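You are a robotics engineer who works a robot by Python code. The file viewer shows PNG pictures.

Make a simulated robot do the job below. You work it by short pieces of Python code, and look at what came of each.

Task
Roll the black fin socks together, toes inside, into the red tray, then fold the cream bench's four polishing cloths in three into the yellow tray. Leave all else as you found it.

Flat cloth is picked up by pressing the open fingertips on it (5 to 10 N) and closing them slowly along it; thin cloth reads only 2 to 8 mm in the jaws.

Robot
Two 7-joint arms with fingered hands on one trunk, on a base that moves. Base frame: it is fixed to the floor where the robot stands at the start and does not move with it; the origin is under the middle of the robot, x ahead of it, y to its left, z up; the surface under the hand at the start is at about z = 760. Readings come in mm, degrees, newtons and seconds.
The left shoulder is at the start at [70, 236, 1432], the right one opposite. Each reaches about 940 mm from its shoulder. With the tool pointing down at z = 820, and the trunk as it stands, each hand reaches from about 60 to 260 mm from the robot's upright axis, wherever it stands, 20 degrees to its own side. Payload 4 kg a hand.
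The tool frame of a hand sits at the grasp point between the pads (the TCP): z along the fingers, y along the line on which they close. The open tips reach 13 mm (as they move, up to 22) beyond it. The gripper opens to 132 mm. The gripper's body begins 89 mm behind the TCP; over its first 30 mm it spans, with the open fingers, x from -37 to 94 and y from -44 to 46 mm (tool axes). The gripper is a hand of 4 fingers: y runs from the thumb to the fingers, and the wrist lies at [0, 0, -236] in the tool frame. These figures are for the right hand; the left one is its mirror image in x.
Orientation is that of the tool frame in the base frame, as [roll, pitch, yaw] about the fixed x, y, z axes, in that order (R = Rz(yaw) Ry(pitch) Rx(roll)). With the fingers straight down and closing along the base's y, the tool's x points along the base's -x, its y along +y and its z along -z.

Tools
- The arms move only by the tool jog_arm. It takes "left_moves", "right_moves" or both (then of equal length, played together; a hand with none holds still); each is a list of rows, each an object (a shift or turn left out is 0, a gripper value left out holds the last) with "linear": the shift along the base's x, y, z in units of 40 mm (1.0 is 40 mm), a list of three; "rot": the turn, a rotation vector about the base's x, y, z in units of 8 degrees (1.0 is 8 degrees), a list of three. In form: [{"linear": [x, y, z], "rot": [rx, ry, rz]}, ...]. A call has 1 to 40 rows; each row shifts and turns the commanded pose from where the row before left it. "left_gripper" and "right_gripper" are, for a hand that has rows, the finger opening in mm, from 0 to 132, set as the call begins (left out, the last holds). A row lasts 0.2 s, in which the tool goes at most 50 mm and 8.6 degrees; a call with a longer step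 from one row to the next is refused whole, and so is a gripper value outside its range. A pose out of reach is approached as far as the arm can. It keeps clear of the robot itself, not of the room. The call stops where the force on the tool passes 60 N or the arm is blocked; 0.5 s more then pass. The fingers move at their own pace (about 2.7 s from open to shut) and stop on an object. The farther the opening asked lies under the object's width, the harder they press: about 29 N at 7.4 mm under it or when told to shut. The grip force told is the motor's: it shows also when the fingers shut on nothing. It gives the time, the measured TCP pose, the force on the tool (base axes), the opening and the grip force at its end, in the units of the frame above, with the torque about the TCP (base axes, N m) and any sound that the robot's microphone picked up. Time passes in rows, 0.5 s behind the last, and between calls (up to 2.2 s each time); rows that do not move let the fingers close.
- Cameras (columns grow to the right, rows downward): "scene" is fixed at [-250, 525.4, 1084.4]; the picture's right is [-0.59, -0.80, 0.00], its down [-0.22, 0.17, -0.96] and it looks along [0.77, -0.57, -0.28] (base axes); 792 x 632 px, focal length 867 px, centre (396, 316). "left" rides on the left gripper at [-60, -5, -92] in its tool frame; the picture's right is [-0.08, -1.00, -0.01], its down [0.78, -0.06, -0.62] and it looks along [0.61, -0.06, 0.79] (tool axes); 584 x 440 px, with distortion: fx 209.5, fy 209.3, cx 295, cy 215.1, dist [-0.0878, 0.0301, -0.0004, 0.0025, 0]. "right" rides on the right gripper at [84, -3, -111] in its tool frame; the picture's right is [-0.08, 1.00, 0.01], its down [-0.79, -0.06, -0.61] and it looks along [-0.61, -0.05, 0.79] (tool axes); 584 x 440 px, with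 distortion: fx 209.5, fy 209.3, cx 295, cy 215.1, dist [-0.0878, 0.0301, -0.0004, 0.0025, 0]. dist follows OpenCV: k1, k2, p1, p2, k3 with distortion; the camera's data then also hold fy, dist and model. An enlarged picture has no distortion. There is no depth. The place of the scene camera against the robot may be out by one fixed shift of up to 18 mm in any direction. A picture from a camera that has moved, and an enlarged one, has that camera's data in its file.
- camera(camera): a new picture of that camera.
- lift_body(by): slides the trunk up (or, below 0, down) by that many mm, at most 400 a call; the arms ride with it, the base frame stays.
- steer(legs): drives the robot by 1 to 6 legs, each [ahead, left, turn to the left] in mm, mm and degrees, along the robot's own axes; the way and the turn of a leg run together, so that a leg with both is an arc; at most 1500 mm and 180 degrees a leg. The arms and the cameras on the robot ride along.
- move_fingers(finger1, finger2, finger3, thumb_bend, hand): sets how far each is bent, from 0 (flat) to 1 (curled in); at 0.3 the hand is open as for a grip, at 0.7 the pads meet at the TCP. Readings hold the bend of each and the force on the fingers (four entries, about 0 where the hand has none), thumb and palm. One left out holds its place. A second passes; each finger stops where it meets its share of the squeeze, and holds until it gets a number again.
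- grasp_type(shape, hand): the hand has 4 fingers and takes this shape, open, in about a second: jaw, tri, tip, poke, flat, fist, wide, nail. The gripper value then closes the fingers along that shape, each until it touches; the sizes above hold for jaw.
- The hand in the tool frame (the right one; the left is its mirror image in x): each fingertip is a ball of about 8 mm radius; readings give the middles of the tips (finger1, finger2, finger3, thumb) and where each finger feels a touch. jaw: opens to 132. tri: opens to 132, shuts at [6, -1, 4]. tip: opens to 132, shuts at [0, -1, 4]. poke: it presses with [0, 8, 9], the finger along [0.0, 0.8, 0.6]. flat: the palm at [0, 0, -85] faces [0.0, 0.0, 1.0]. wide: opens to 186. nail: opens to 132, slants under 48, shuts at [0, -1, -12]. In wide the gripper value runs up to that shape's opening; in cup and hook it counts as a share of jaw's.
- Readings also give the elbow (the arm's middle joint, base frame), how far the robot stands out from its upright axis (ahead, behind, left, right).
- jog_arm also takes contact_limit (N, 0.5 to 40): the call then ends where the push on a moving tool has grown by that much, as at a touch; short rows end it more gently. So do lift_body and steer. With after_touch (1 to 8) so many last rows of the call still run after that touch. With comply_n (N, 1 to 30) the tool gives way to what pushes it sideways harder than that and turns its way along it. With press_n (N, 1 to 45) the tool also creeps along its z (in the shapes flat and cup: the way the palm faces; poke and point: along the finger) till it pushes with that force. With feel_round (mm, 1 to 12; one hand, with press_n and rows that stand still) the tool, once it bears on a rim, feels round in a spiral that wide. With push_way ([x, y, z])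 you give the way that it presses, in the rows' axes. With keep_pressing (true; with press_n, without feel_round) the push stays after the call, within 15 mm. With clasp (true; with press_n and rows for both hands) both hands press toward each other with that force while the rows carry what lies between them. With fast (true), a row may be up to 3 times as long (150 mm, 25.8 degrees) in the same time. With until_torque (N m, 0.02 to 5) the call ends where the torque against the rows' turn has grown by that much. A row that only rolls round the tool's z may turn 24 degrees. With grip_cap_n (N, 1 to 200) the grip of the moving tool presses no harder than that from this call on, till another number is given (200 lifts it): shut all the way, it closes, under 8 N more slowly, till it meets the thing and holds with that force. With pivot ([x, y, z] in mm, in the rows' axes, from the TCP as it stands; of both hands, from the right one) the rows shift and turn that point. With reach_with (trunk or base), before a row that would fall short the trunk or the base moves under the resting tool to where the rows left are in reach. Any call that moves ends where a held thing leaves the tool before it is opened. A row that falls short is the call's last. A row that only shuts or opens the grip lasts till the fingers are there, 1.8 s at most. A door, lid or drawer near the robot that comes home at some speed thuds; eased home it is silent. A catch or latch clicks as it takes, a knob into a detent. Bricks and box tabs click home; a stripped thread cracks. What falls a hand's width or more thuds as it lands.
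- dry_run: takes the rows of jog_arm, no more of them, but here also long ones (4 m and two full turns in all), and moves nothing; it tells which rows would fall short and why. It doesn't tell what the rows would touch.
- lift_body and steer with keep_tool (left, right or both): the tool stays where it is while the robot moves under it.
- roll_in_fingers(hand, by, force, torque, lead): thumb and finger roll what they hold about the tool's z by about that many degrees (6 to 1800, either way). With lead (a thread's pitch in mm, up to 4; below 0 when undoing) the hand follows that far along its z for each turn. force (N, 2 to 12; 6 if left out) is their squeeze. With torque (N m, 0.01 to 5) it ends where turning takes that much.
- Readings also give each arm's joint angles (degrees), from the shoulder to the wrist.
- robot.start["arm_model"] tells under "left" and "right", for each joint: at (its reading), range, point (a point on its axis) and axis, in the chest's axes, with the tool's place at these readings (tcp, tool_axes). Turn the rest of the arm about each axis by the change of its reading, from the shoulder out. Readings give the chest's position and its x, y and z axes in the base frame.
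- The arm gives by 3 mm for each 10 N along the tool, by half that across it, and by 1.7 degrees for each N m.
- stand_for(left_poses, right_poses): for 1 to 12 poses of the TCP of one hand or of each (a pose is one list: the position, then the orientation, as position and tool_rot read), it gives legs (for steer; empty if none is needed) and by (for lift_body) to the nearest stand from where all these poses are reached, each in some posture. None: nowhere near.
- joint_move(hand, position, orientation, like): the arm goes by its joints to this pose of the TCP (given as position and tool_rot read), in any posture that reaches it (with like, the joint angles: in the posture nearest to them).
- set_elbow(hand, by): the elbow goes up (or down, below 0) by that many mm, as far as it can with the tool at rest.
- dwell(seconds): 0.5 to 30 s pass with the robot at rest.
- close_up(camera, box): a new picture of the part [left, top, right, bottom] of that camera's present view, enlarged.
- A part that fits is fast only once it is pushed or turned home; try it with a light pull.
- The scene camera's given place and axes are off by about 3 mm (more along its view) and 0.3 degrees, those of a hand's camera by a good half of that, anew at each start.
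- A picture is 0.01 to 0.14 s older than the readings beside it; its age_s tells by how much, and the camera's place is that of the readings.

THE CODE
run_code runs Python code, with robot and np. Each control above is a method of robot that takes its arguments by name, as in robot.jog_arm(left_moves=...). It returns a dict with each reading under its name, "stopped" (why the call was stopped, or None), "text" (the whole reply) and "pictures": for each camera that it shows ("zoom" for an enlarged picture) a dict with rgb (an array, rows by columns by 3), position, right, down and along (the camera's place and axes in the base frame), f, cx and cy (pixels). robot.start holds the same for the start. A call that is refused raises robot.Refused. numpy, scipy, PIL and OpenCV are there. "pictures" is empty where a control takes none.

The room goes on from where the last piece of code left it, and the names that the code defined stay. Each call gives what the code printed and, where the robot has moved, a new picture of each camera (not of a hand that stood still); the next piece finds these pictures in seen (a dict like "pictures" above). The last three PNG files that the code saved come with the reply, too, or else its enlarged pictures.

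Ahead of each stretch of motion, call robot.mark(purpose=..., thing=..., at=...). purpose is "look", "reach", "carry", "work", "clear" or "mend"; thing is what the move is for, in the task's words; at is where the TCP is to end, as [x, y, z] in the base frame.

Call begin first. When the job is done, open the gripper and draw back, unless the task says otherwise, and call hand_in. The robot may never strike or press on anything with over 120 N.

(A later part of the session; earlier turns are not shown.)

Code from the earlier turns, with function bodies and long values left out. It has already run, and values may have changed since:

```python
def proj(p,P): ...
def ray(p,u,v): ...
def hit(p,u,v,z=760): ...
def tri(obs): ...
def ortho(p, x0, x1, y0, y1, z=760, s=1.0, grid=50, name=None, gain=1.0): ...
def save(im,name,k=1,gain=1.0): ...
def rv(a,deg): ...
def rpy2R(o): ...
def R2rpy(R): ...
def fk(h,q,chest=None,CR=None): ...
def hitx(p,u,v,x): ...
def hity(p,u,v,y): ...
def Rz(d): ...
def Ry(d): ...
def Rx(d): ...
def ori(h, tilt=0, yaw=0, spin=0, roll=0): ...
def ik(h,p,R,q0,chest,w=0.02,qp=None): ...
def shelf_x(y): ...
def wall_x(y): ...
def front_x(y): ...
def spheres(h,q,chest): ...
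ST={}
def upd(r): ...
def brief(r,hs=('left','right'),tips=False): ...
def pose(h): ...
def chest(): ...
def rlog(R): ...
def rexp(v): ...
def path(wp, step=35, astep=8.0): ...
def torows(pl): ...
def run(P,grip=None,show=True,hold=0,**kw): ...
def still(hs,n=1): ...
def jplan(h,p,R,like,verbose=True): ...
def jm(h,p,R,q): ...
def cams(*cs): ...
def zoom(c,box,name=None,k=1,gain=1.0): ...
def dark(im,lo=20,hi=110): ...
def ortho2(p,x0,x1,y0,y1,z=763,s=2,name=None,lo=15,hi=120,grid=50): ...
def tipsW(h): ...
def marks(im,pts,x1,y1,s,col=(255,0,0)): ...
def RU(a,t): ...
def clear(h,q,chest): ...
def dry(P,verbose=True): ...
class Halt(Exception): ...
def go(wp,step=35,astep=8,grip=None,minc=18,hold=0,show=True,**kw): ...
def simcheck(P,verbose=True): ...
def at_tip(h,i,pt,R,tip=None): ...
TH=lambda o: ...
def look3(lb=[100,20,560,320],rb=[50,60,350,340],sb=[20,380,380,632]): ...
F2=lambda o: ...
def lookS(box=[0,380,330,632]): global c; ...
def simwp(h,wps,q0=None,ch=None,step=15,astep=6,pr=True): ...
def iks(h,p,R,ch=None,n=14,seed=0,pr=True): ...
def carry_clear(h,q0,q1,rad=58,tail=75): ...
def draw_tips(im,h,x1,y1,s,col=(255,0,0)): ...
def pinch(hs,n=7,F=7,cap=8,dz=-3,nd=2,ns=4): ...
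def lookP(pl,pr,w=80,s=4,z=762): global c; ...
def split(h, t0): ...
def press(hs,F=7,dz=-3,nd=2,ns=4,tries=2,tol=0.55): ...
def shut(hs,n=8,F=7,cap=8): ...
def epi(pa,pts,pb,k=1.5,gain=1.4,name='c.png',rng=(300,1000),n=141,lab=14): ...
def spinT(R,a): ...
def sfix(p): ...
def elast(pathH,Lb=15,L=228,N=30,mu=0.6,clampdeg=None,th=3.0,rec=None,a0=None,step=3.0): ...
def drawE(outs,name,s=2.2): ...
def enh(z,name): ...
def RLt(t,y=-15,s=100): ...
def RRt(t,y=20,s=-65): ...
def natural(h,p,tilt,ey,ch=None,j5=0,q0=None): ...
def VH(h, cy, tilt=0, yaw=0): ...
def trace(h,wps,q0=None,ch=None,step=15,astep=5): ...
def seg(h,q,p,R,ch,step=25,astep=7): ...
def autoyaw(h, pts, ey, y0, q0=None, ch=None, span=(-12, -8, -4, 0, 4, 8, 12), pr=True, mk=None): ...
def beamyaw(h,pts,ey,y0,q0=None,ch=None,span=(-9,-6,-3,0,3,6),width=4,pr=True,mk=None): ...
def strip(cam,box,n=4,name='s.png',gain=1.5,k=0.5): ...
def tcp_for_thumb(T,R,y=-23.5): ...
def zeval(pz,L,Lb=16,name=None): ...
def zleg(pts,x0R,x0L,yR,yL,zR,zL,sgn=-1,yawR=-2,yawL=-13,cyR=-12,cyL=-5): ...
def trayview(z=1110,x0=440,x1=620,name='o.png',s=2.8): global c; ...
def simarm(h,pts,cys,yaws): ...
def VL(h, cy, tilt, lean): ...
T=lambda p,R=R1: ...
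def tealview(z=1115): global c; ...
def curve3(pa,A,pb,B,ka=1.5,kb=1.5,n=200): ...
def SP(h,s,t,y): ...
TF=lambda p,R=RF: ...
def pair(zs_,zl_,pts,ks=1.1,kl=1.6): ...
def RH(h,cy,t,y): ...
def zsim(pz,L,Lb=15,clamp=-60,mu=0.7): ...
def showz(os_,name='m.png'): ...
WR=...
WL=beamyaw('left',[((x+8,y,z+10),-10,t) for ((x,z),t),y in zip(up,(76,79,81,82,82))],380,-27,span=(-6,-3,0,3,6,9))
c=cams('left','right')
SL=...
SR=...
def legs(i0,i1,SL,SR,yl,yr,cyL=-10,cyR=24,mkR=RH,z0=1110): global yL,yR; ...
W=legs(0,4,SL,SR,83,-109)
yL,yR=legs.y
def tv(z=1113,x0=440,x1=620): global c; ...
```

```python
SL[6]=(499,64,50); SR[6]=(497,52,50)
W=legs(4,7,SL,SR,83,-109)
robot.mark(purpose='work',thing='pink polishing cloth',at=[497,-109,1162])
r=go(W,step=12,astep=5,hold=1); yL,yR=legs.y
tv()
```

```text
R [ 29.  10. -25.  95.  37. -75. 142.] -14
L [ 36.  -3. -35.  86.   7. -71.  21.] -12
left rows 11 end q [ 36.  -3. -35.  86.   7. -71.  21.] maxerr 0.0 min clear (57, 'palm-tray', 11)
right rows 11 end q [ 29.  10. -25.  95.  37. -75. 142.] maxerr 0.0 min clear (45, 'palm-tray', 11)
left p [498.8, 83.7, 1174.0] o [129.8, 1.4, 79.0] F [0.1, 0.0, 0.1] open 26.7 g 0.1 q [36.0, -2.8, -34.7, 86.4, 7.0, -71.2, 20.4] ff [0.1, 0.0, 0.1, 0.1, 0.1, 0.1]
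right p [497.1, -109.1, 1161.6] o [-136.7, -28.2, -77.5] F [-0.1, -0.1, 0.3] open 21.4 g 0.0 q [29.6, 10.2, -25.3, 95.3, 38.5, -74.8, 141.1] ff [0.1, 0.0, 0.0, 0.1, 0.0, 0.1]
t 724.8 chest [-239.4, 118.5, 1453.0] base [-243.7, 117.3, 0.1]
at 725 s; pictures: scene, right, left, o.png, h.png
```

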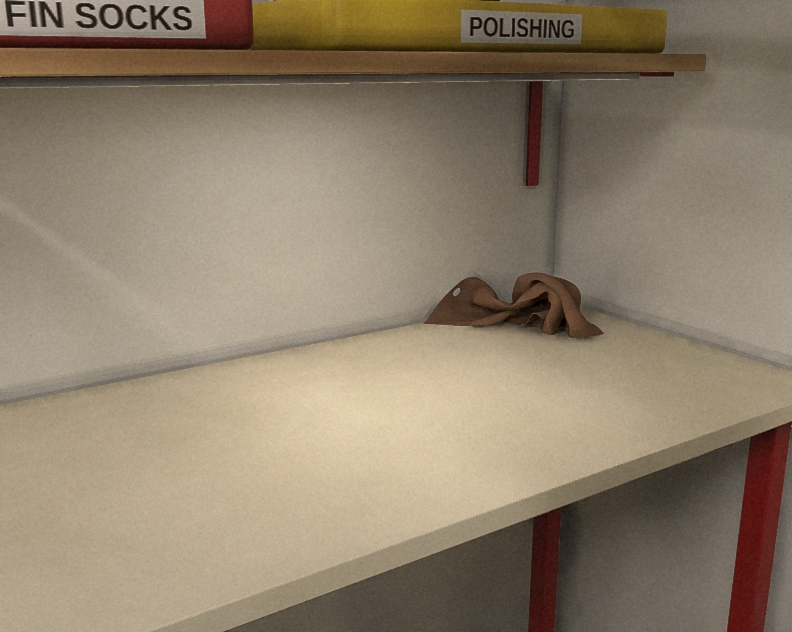

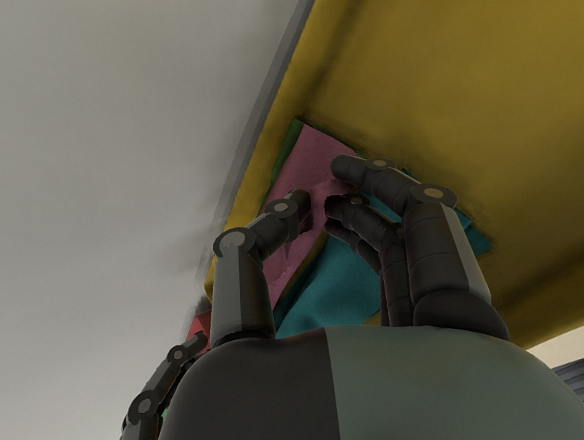

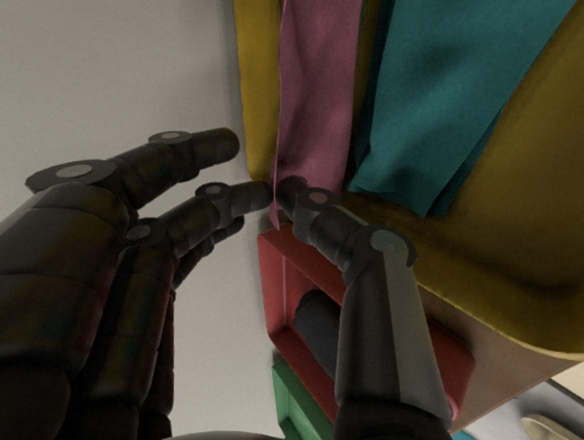

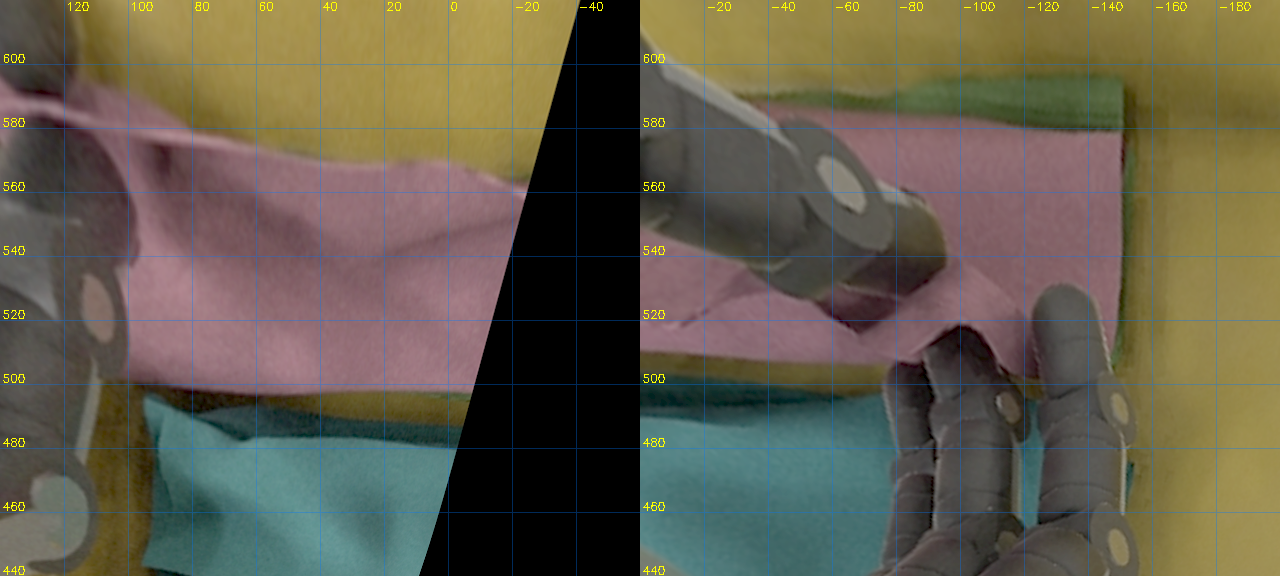

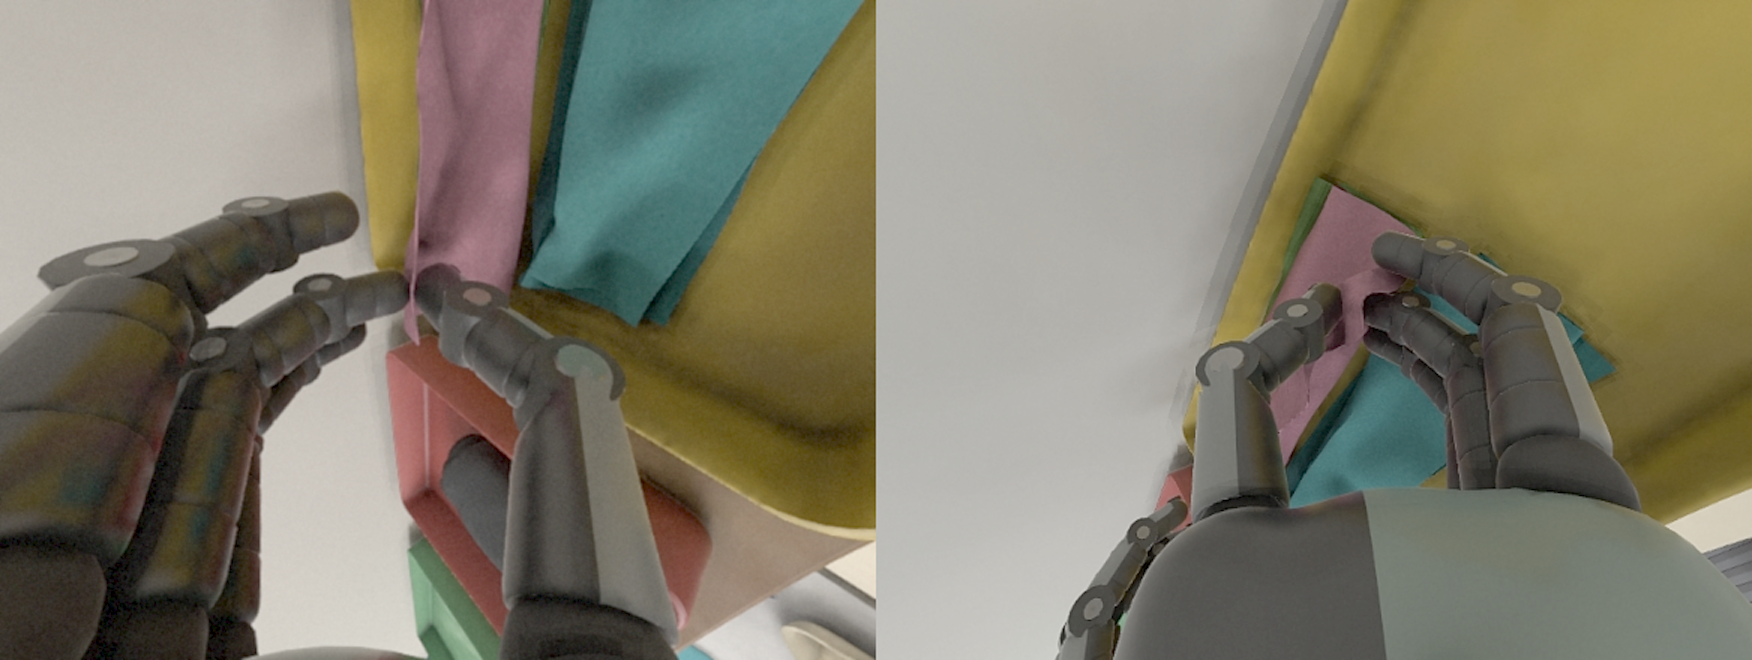

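```python
SL[8]=(560,48,44); SL[9]=(573,27,41); SR[8]=(546,42,44); SR[9]=(559,27,41)
W=legs(7,10,SL,SR,83,-109)
for h in W: print(h,np.round([W[h][-1][0]+W[h][-1][1]@np.array(f) for f in ST[h+'_fingertips']]))
robot.mark(purpose='work',thing='pink polishing cloth',at=[559,-109,1137])
r=go(W,step=11,astep=5,hold=1); yL,yR=legs.y
tv(1118)
```

```text
R [ 42.   3. -22.  71.  32. -75. 142.] -20
L [ 51.  -9. -29.  55.  -6. -65.  28.] -9
left [[ 592.   56. 1148.]
 [ 579.   82. 1141.]
 [ 598.  102. 1150.]
 [ 568.   84. 1128.]]
right [[ 554. -138. 1135.]
 [ 555. -112. 1132.]
 [ 545.  -97. 1116.]
 [ 568. -105. 1139.]]
left rows 10 end q [ 51.  -9. -29.  55.  -6. -65.  28.] maxerr 0.0 min clear (32, 'palm-tray', 10)
right rows 10 end q [ 42.   3. -22.  71.  32. -75. 142.] maxerr 0.0 min clear (32, 'palm-tray', 10)
left p [573.0, 82.9, 1137.6] o [139.1, -0.8, 80.5] F [-0.1, 0.3, -0.1] open 26.7 g 0.1 q [49.7, -11.2, -26.9, 55.9, 2.1, -66.3, 18.7] ff [0.0, 0.1, 0.1, 0.0, 0.0, 0.0]
right p [559.1, -108.6, 1137.9] o [-148.1, -27.1, -73.7] F [-0.4, 0.2, 0.1] open 21.4 g 0.0 q [42.3, 3.7, -22.0, 71.6, 31.7, -75.7, 142.3] ff [0.0, 0.0, 0.1, 0.1, 0.1, 0.0]
t 729.1 chest [-238.7, 118.6, 1453.4] base [-243.7, 117.3, 0.1]
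at 729 s; pictures: scene, right, left, o.png, h.png
```

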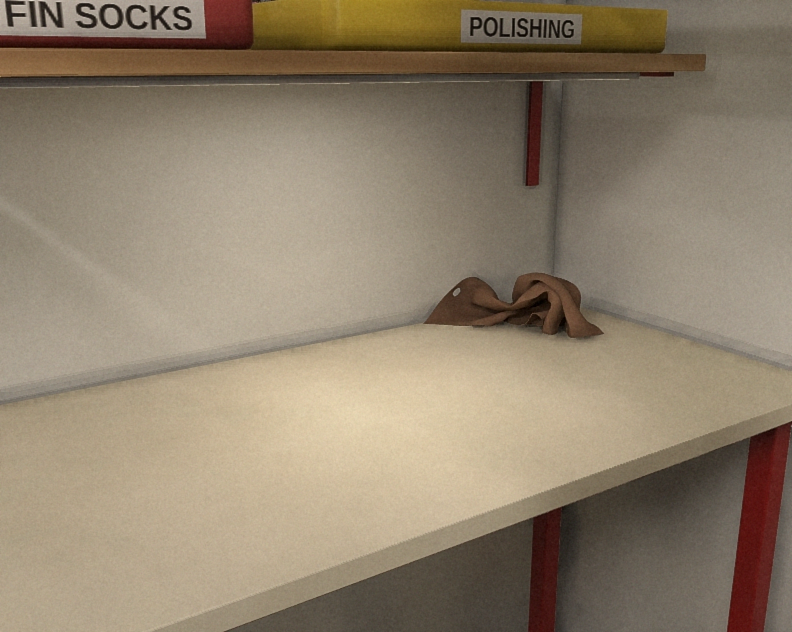

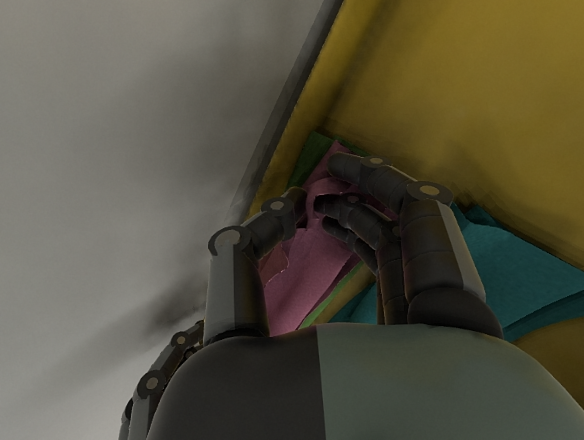

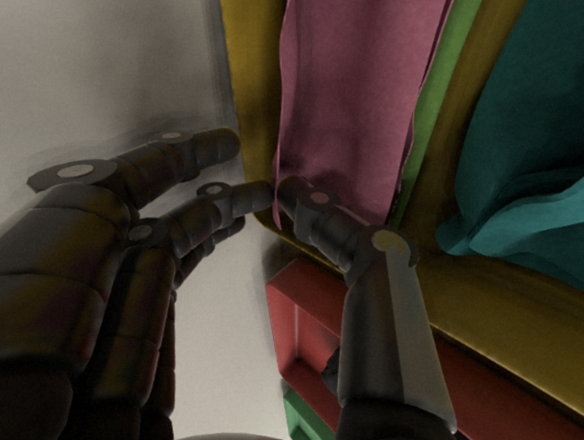

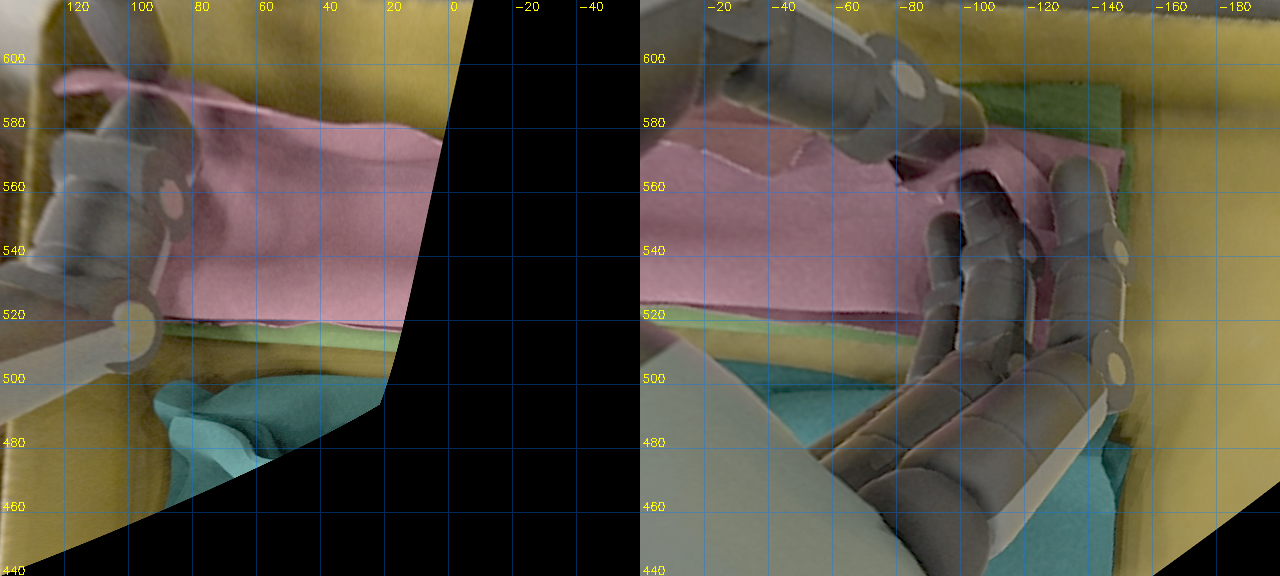

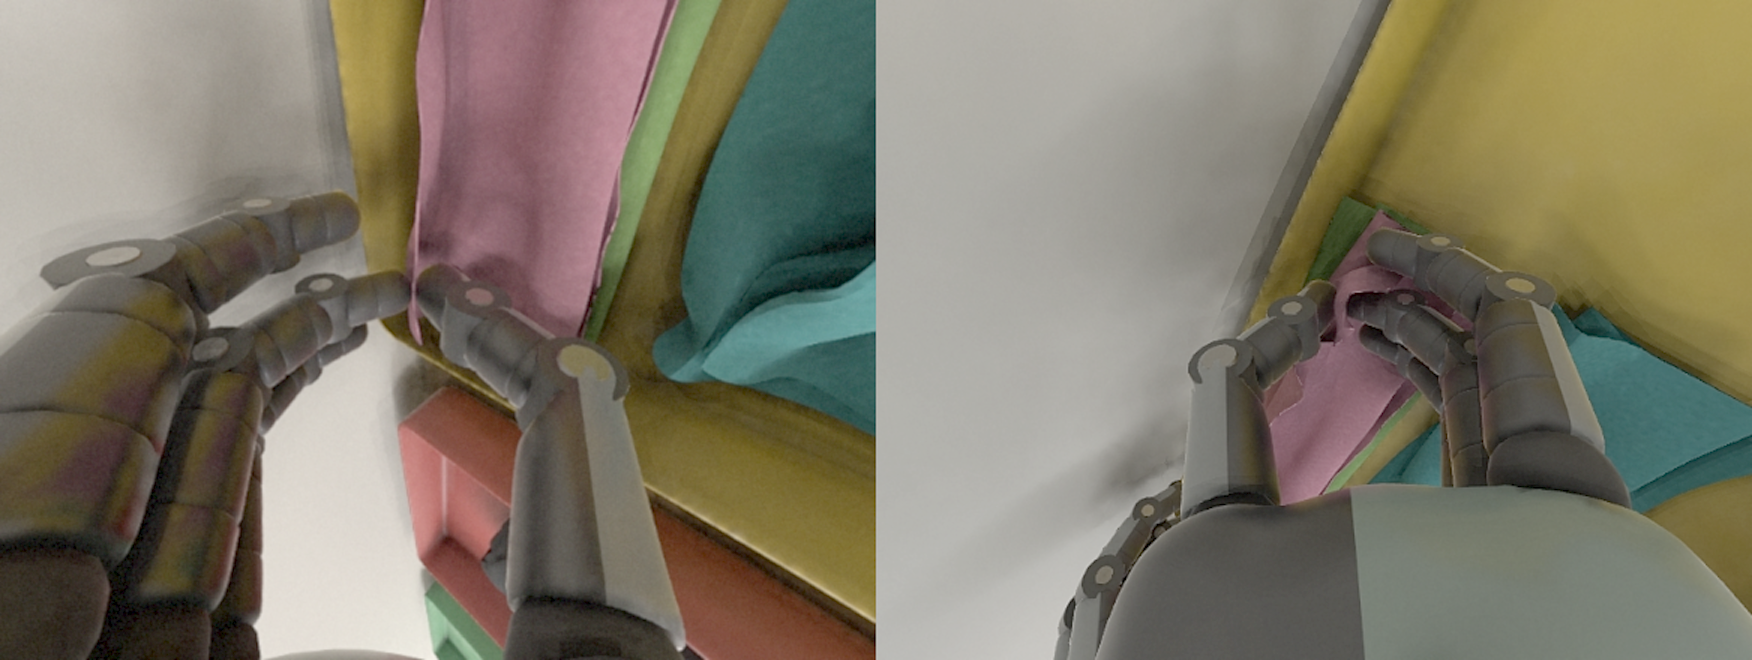

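```python
robot.mark(purpose='clear',thing='pink polishing cloth',at=[500,-120,1210])
r=upd(robot.move_fingers(hand='left',finger2=0.61)); r=upd(robot.move_fingers(hand='right',thumb_bend=0.63,finger2=0.68))
print(tipsW('left').round(),tipsW('right').round())
pl,Rl=pose('left'); pr_,Rr=pose('right')
r=go({'left':[(pl+[-1,0,6],Rl),(pl+[-3,0,22],Rl),((535,100,1210),VH('left',-10,48,-12))],'right':[(pr_+[6,-2,3],Rr),(pr_+[8,-4,24],Rr),((520,-105,1210),RH('right',24,48,-14))]},step=[4,8,20],hold=1)
tv(1120)
```

```text
[[ 592.   56. 1149.]
 [ 593.   79. 1149.]
 [ 598.  102. 1151.]
 [ 569.   83. 1131.]] [[ 554. -138. 1136.]
 [ 554. -116. 1129.]
 [ 545.  -97. 1117.]
 [ 576. -100. 1144.]]
left rows 9 end q [ 43.  -4. -28.  80.  -8. -74.  29.] maxerr 0.0 min clear (36, 'palm-tray', 1)
right rows 9 end q [ 37.  10. -25.  91.  36. -82. 142.] maxerr 0.0 min clear (34, 'palm-tray', 1)
left p [535.2, 100.9, 1209.7] o [132.2, 1.6, 79.5] F [0.0, 0.8, -0.3] open 24.9 g 0.0 q [41.9, -6.7, -26.3, 80.2, 1.9, -74.3, 17.9] ff [0.0, 0.1, 0.1, 0.0, 0.0, 0.0]
right p [520.8, -105.5, 1209.3] o [-139.1, -27.3, -76.5] F [-0.3, 0.1, 0.1] open 30.1 g 0.1 q [38.2, 9.5, -25.8, 91.1, 38.4, -82.0, 140.4] ff [0.1, 0.0, 0.0, 0.0, 0.0, 0.0]
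t 734.2 chest [-238.5, 118.6, 1453.4] base [-243.7, 117.3, 0.1]
at 734 s; pictures: scene, right, left, o.png, h.png
```

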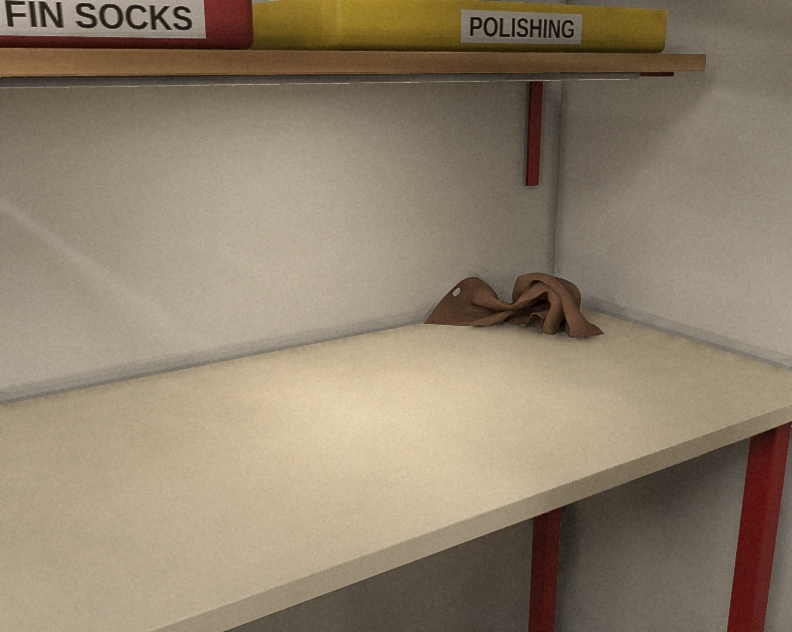

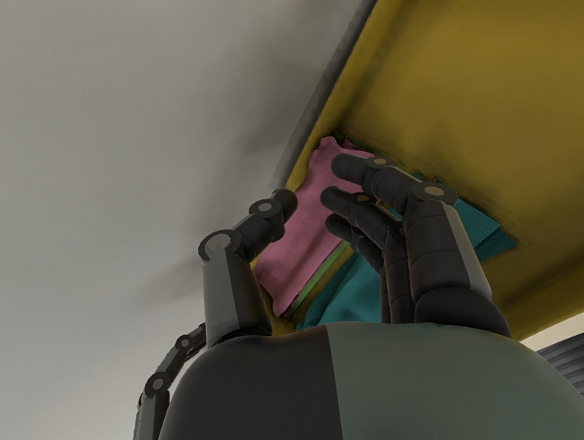

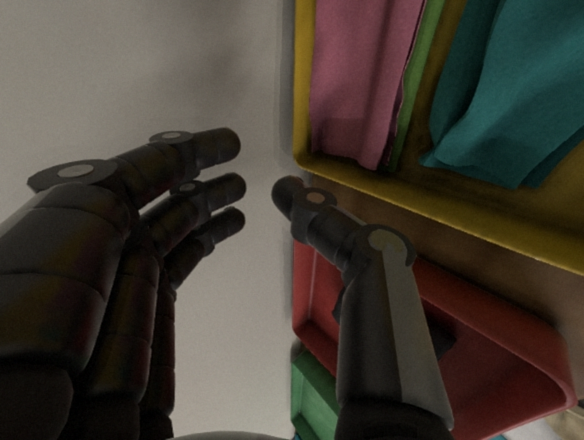

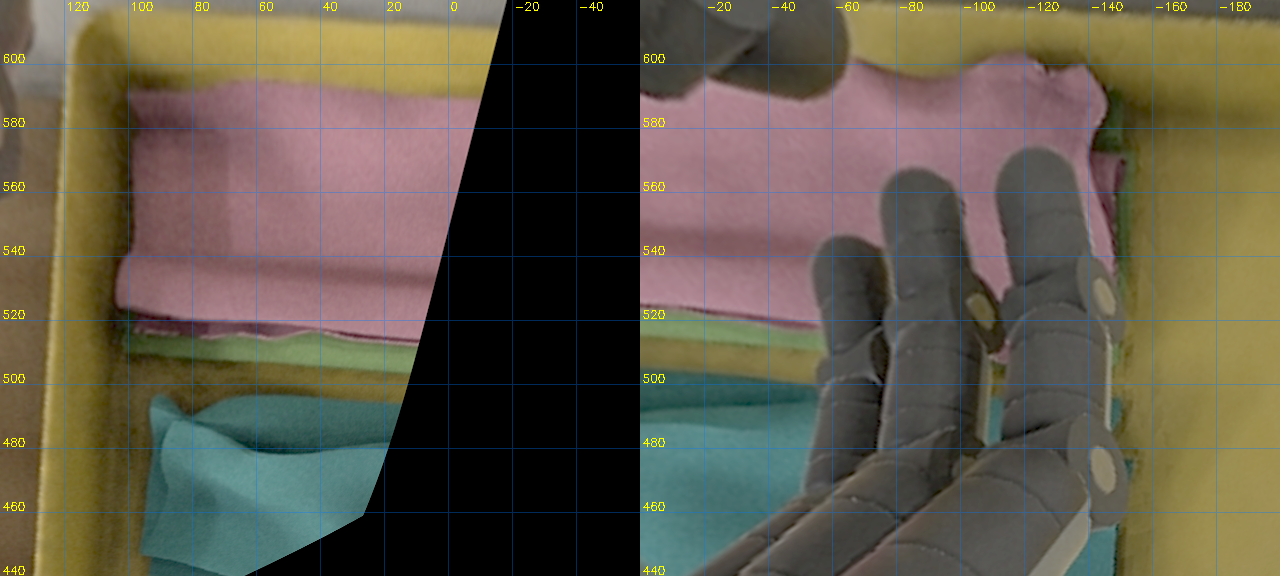

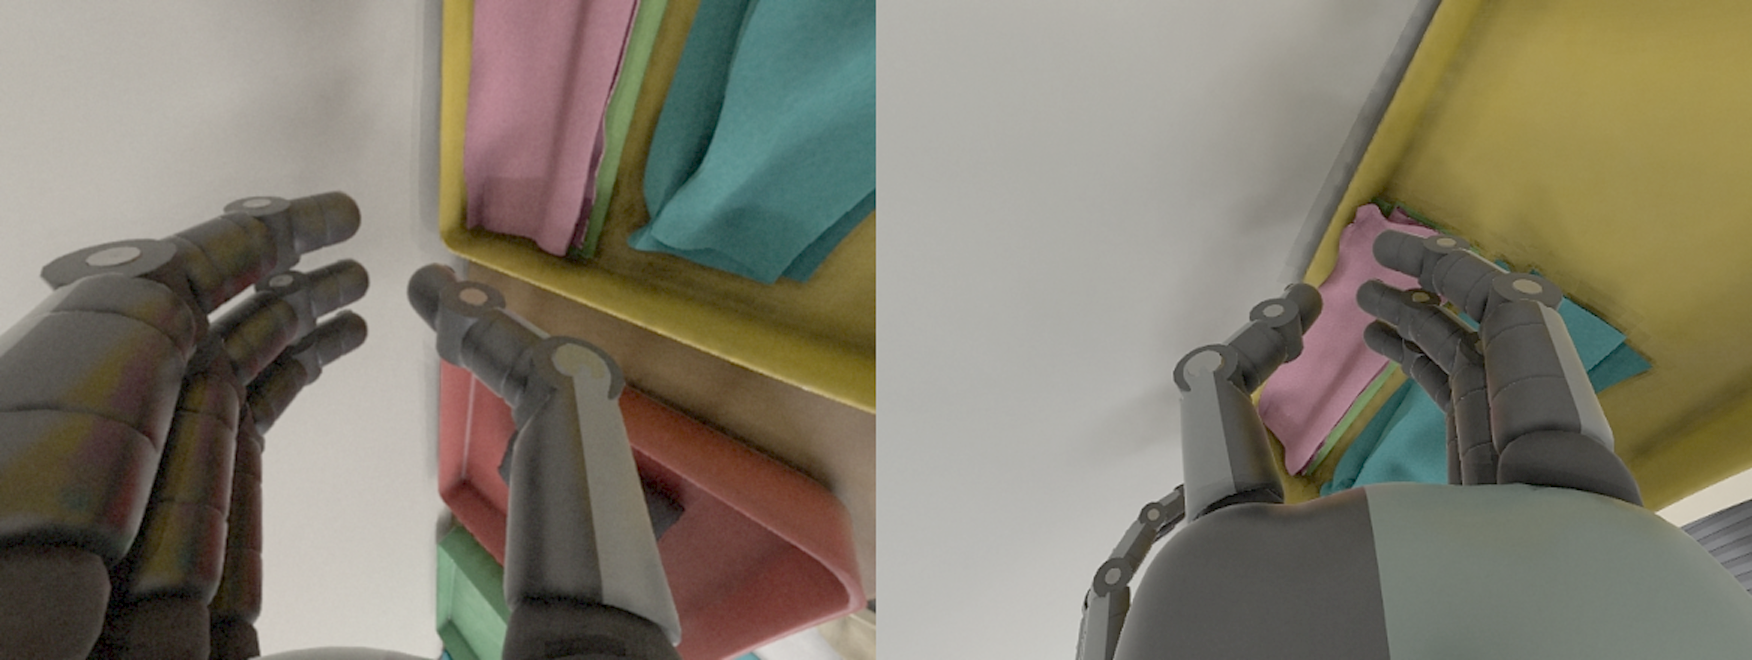

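```python
zb=zoom('scene',[415,255,615,355],'s.png',k=1.9,gain=1.6); zbs=sfix(zb)
print(zb['rgb'].shape)
```

```text
(632, 792, 3)
at 734 s; pictures: s.png
```

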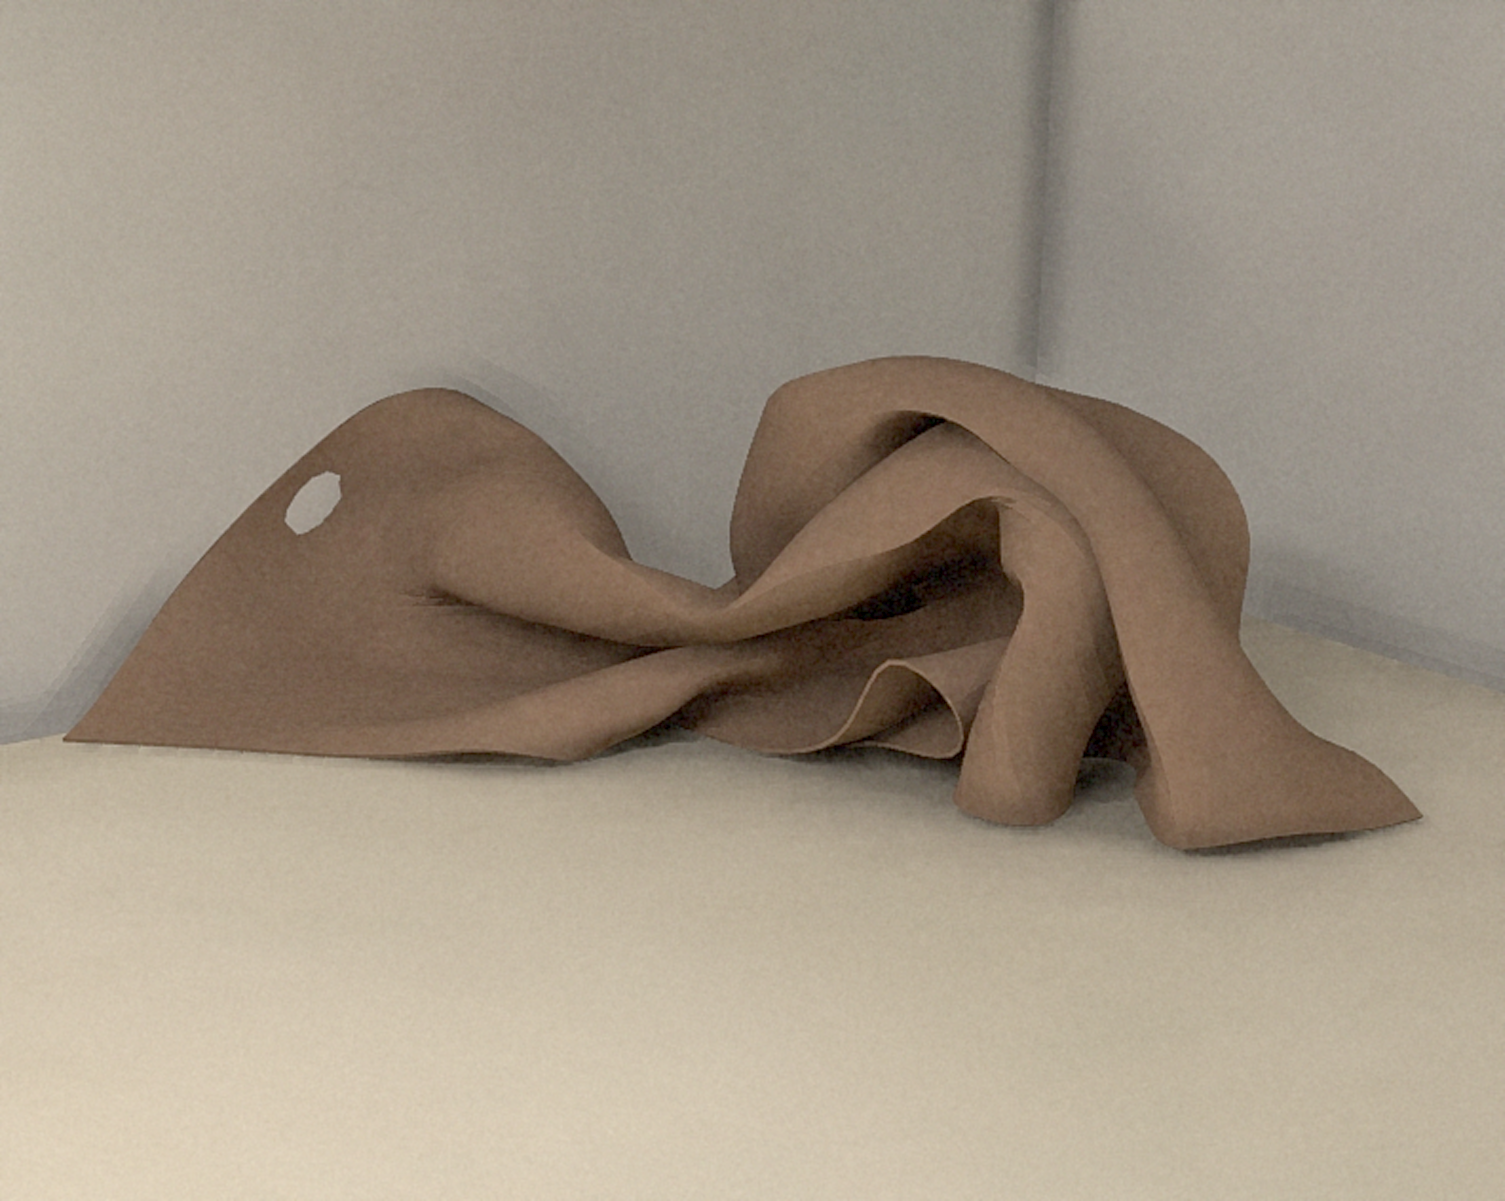

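```python
for n,(u,v) in dict(c=(1422,817),f=(1180,848),far=(65,740)).items(): print(n,hit(zbs,u/1.9,v/1.9,763).round())
ch=chest()
for t in (30,45,60):
    q,yw,e,el=natural('right',np.array([435,-275,780.]),t,-190); print(t,q.round(),round(yw),round(e,1),el.round(),clear('right',q,ch))
pL=np.array([400,190,1235.]); qn,yw,e,el=natural('left',pL,56,385); l=qn.copy(); l[6]=100; print(yw); RLo=ori('left',56,yw); qL=jplan('left',pL,RLo,l)
pR=np.array([400,-120,1225.]); qn,yw,e,el=natural('right',pR,50,-170); l=qn.copy(); l[6]=90; print(yw); RRo=ori('right',50,yw); qR=jplan('right',pR,RRo,l)
```

```text
c [ 425. -291.  763.]
f [ 437. -246.  763.]
far [ 593. -139.  763.]
30 [ 31.  14. -19.  33.  -0. -38.  -0.] -32 0.0 [  32. -190. 1179.] (37, 'wrist-lamp')
45 [ 20.  13.  -5.  41.  -0. -17.  -0.] -14 0.0 [ -25. -190. 1145.] (50, 'fore-rwall')
60 [20. 13. -5. 30. -0.  9.  0.] -8 0.0 [ -23. -190. 1146.] (29, 'palm-bench')
-11.393382168798906
left q [ 20.3   7.2 -25.8 120.    3.8 -81.3 104.7] err 0.0 0.0 clear (99, 'palm-tray', np.float64(0.0)) tip zmin 1199 arm-arm 72 mid [ 509.3  127.7 1216.3] [ 477.9  151.4 1220.3] [ 441.3  172.2 1226.5]
-5.257524009337001
right q [ 17.4  10.5  -9.1 122.    5.9 -89.2 100.8] err 0.0 0.0 clear (94, 'fore-rwall', np.float64(1.0)) tip zmin 1181 arm-arm 72 mid [ 495.6  -99.6 1212.7] [ 466.9 -101.1 1214.9] [ 434.9 -108.4 1219.2]
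at 734 s; pictures: none, as the robot has not moved
```

```python
robot.mark(purpose='clear',thing='pink polishing cloth',at=[400,-120,1225])
jm('left',pL,RLo,qL); jm('right',pR,RRo,qR)
c=cams('left','right')
save(np.hstack([c['left']['rgb'],c['right']['rgb']]),'h.png',k=1.5,gain=1.8)
WR=beamyaw('right',[((310,-115,1190),0,52),((280,-130,1070),0,52),((310,-185,950),0,50),((385,-255,860),0,48)],-185,-5,span=(-6,-3,0,3),mk=SP)
WL=beamyaw('left',[((320,190,1210),0,58),((280,185,1100),0,62),((255,175,1010),0,64),((245,165,960),0,66)],360,-11,span=(-9,-6,-3,0,3),mk=SP)
P=path({'left':WL,'right':WR},42,8); print(simcheck(P),dry(P))
```

```text
left p [400.0, 190.5, 1235.6] o [-179.6, 56.0, 169.0] F [0.0, 0.8, 0.1] open 24.9 g 0.1 q [27.3, 8.6, -17.0, 117.5, -58.4, -80.3, 161.0] ff [0.1, 0.0, 0.1, 0.1, 0.0, 0.1]
t 737.6 chest [-239.5, 119.3, 1453.3] base [-243.7, 117.3, 0.1]
right p [399.8, -119.4, 1225.0] o [179.8, -49.9, -5.0] F [0.0, 0.1, 0.2] open 30.2 g 0.0 q [20.3, 15.3, -18.2, 121.2, 32.3, -89.9, 84.2] ff [0.0, 0.0, 0.0, 0.0, 0.0, 0.0]
t 739.4 chest [-240.2, 119.2, 1452.9] base [-243.7, 117.3, 0.1]
right [ 310. -115. 1190.] 52 -2 [  2.  19. -18. 136.  35. -84.  83.] 0.0 -222 -205 -222 (48, 'fore-rwall')
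right [ 280. -130. 1070.] 52 -5 [-18.   6.  -7. 130.  17. -60.  87.] 0.0 -206 -150 -150 (120, 'fore-rwall')
right [ 310. -185.  950.] 50 -5 [-15.   7.   4. 108.  -4. -43. 101.] 0.0 -163 -151 -163 (58, 'cam-shelf')
right [ 385. -255.  860.] 48 -8 [  1.  10.   6.  77.  -7. -31. 102.] 0.0 -182 -166 -182 (39, 'cam-lamp')
left [ 320.  190. 1210.] 58 -20 [ 13.  10. -11. 131. -66. -73. 159.] 0.0 394 409 409 (135, 'fore-scenecam')
left [ 280.  185. 1100.] 62 -29 [ -6.  28. -26. 127. -12. -45. 119.] 0.1 474 508 508 (5, 'fore-scenecam')
left [ 255.  175. 1010.] 64 -26 [-15.  24. -32. 117.   6. -30. 102.] 0.0 479 501 479 (-19, 'fore-scenecam')
left [245. 165. 960.] 66 -23 [-17.  19. -35. 108.  13. -19.  97.] 0.0 452 465 452 (-5, 'fore-scenecam')
left rows 14 end q [-17.  18. -34. 108.  12. -19.  96.] maxerr 0.1 min clear (-19, 'fore-scenecam', 9)
right rows 14 end q [  1.  12.   5.  77.  -7. -31. 104.] maxerr 0.0 min clear (27, 'cam-lamp', 13)
-19 True
at 739 s; pictures: scene, right, left, h.png
```

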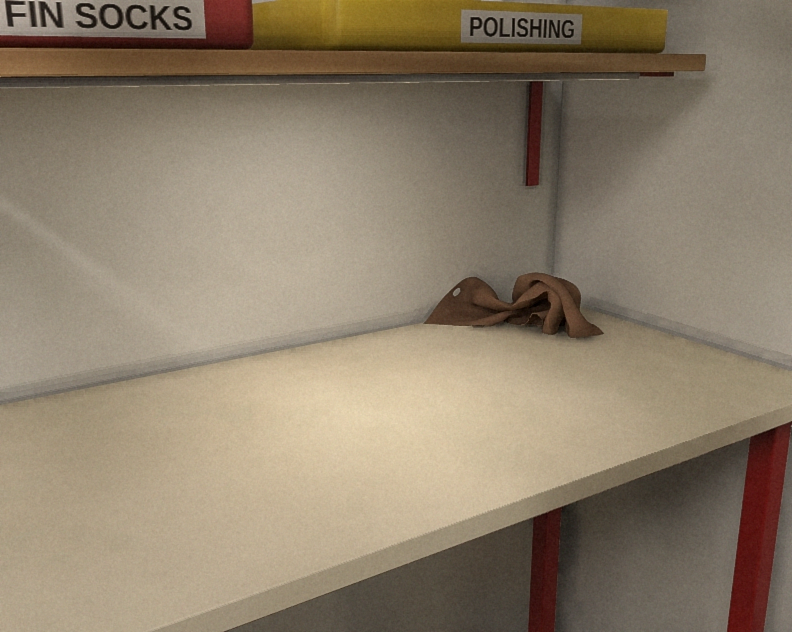

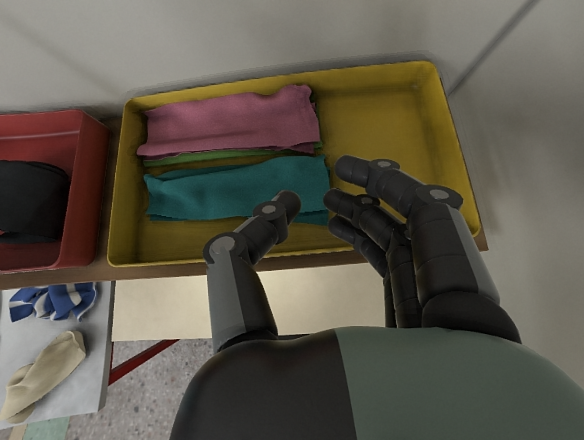

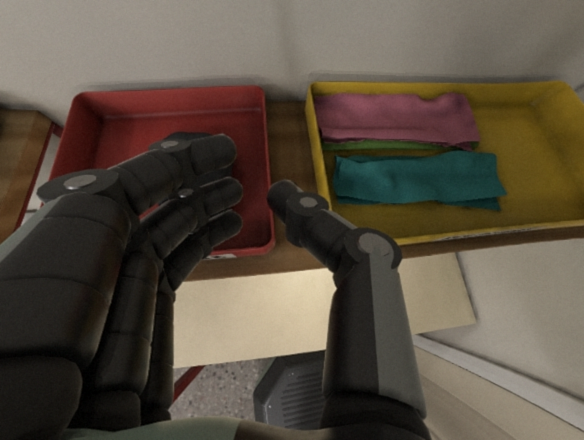

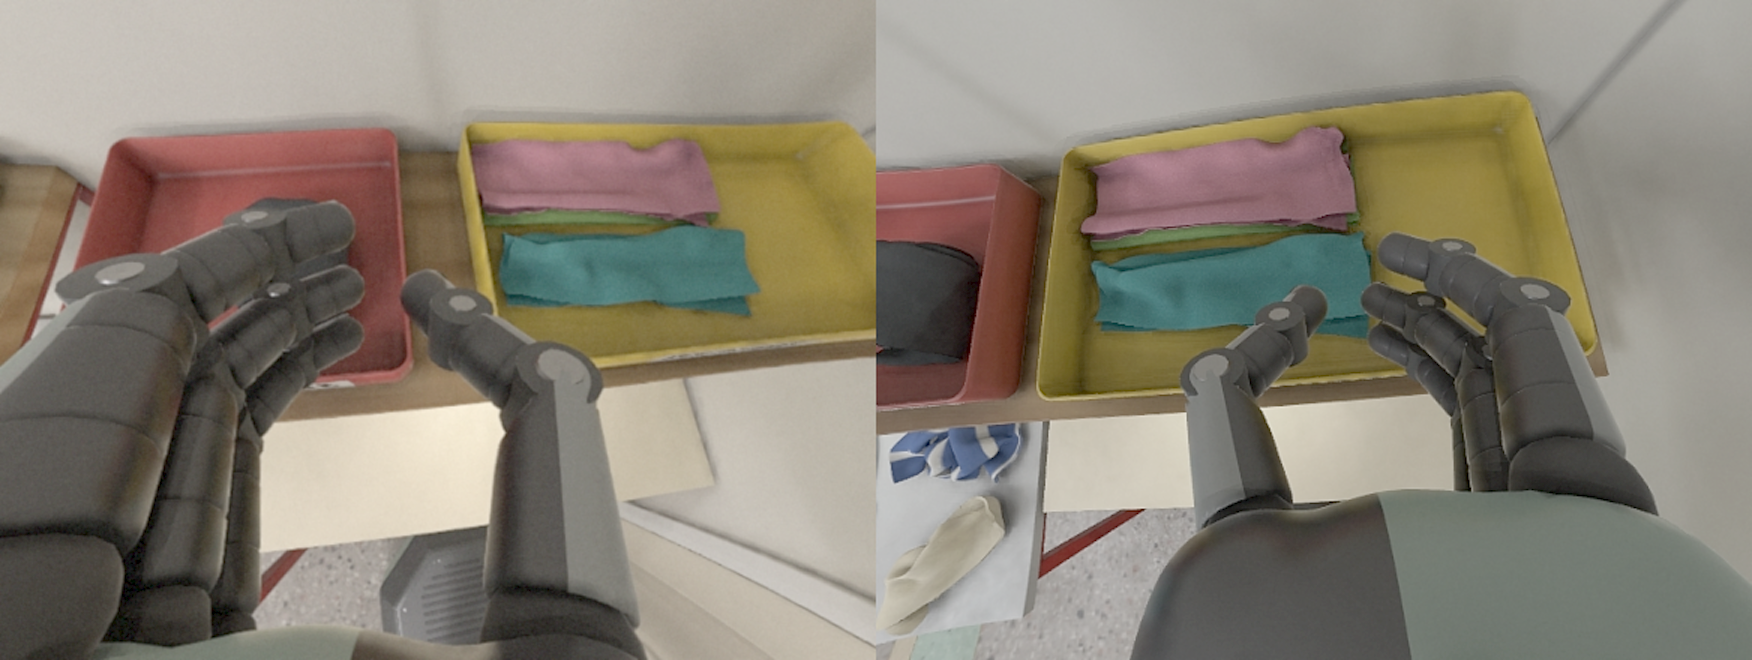

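```python
robot.mark(purpose='reach',thing='brown polishing cloth',at=[385,-255,860])
r=go({'right':WR[:2]},step=42,astep=8)
WR2=beamyaw('right',[((305,-185,945),0,50),((385,-255,855),0,48)],-185,-5,span=(-6,-3,0,3),mk=SP)
r=go({'right':WR2},step=[42,35],astep=8,hold=1)
c=cams('right')
save(ortho(c['right'],390,610,-350,-130,z=770,s=4,gain=1.6,grid=20),'o.png')
zh=zoom('right',[220,60,420,240],'zh.png',gain=1.6,k=1.8)
```

```text
right rows 6 end q [-17.   8.  -8. 130.  18. -60.  89.] maxerr 0.0 min clear (48, 'fore-rwall', 3)
right p [280.2, -130.2, 1069.6] o [-179.7, -51.9, -5.2] F [-0.6, 0.1, 0.5] open 30.2 g 0.2 q [-17.8, -1.6, -3.0, 129.7, 14.0, -59.1, 80.5] ff [0.0, 0.1, 0.0, 0.1, 0.0, 0.0]
t 741.2 chest [-241.0, 118.8, 1452.9] base [-243.7, 117.3, 0.1]
right [ 305. -185.  945.] 50 -5 [-15.   1.   9. 108.  -6. -43.  94.] 0.0 -125 -107 -125 (63, 'cam-shelf')
right [ 385. -255.  855.] 48 -5 [  2.   7.  13.  75. -12. -30.  95.] 0.0 -166 -133 -166 (33, 'fore-rwall')
right rows 8 end q [  2.   7.  13.  75. -12. -30.  95.] maxerr 0.0 min clear (32, 'cam-lamp', 7)
right p [385.7, -255.1, 855.4] o [179.9, -48.1, -5.0] F [-0.3, 0.3, 0.2] open 30.2 g 0.0 q [2.5, 6.7, 13.3, 75.6, -12.0, -30.4, 94.8] ff [0.0, 0.1, 0.0, 0.0, 0.0, 0.0]
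t 744.2 chest [-240.5, 118.7, 1453.6] base [-243.7, 117.3, 0.1]
at 744 s; pictures: scene, right, o.png, zh.png
```

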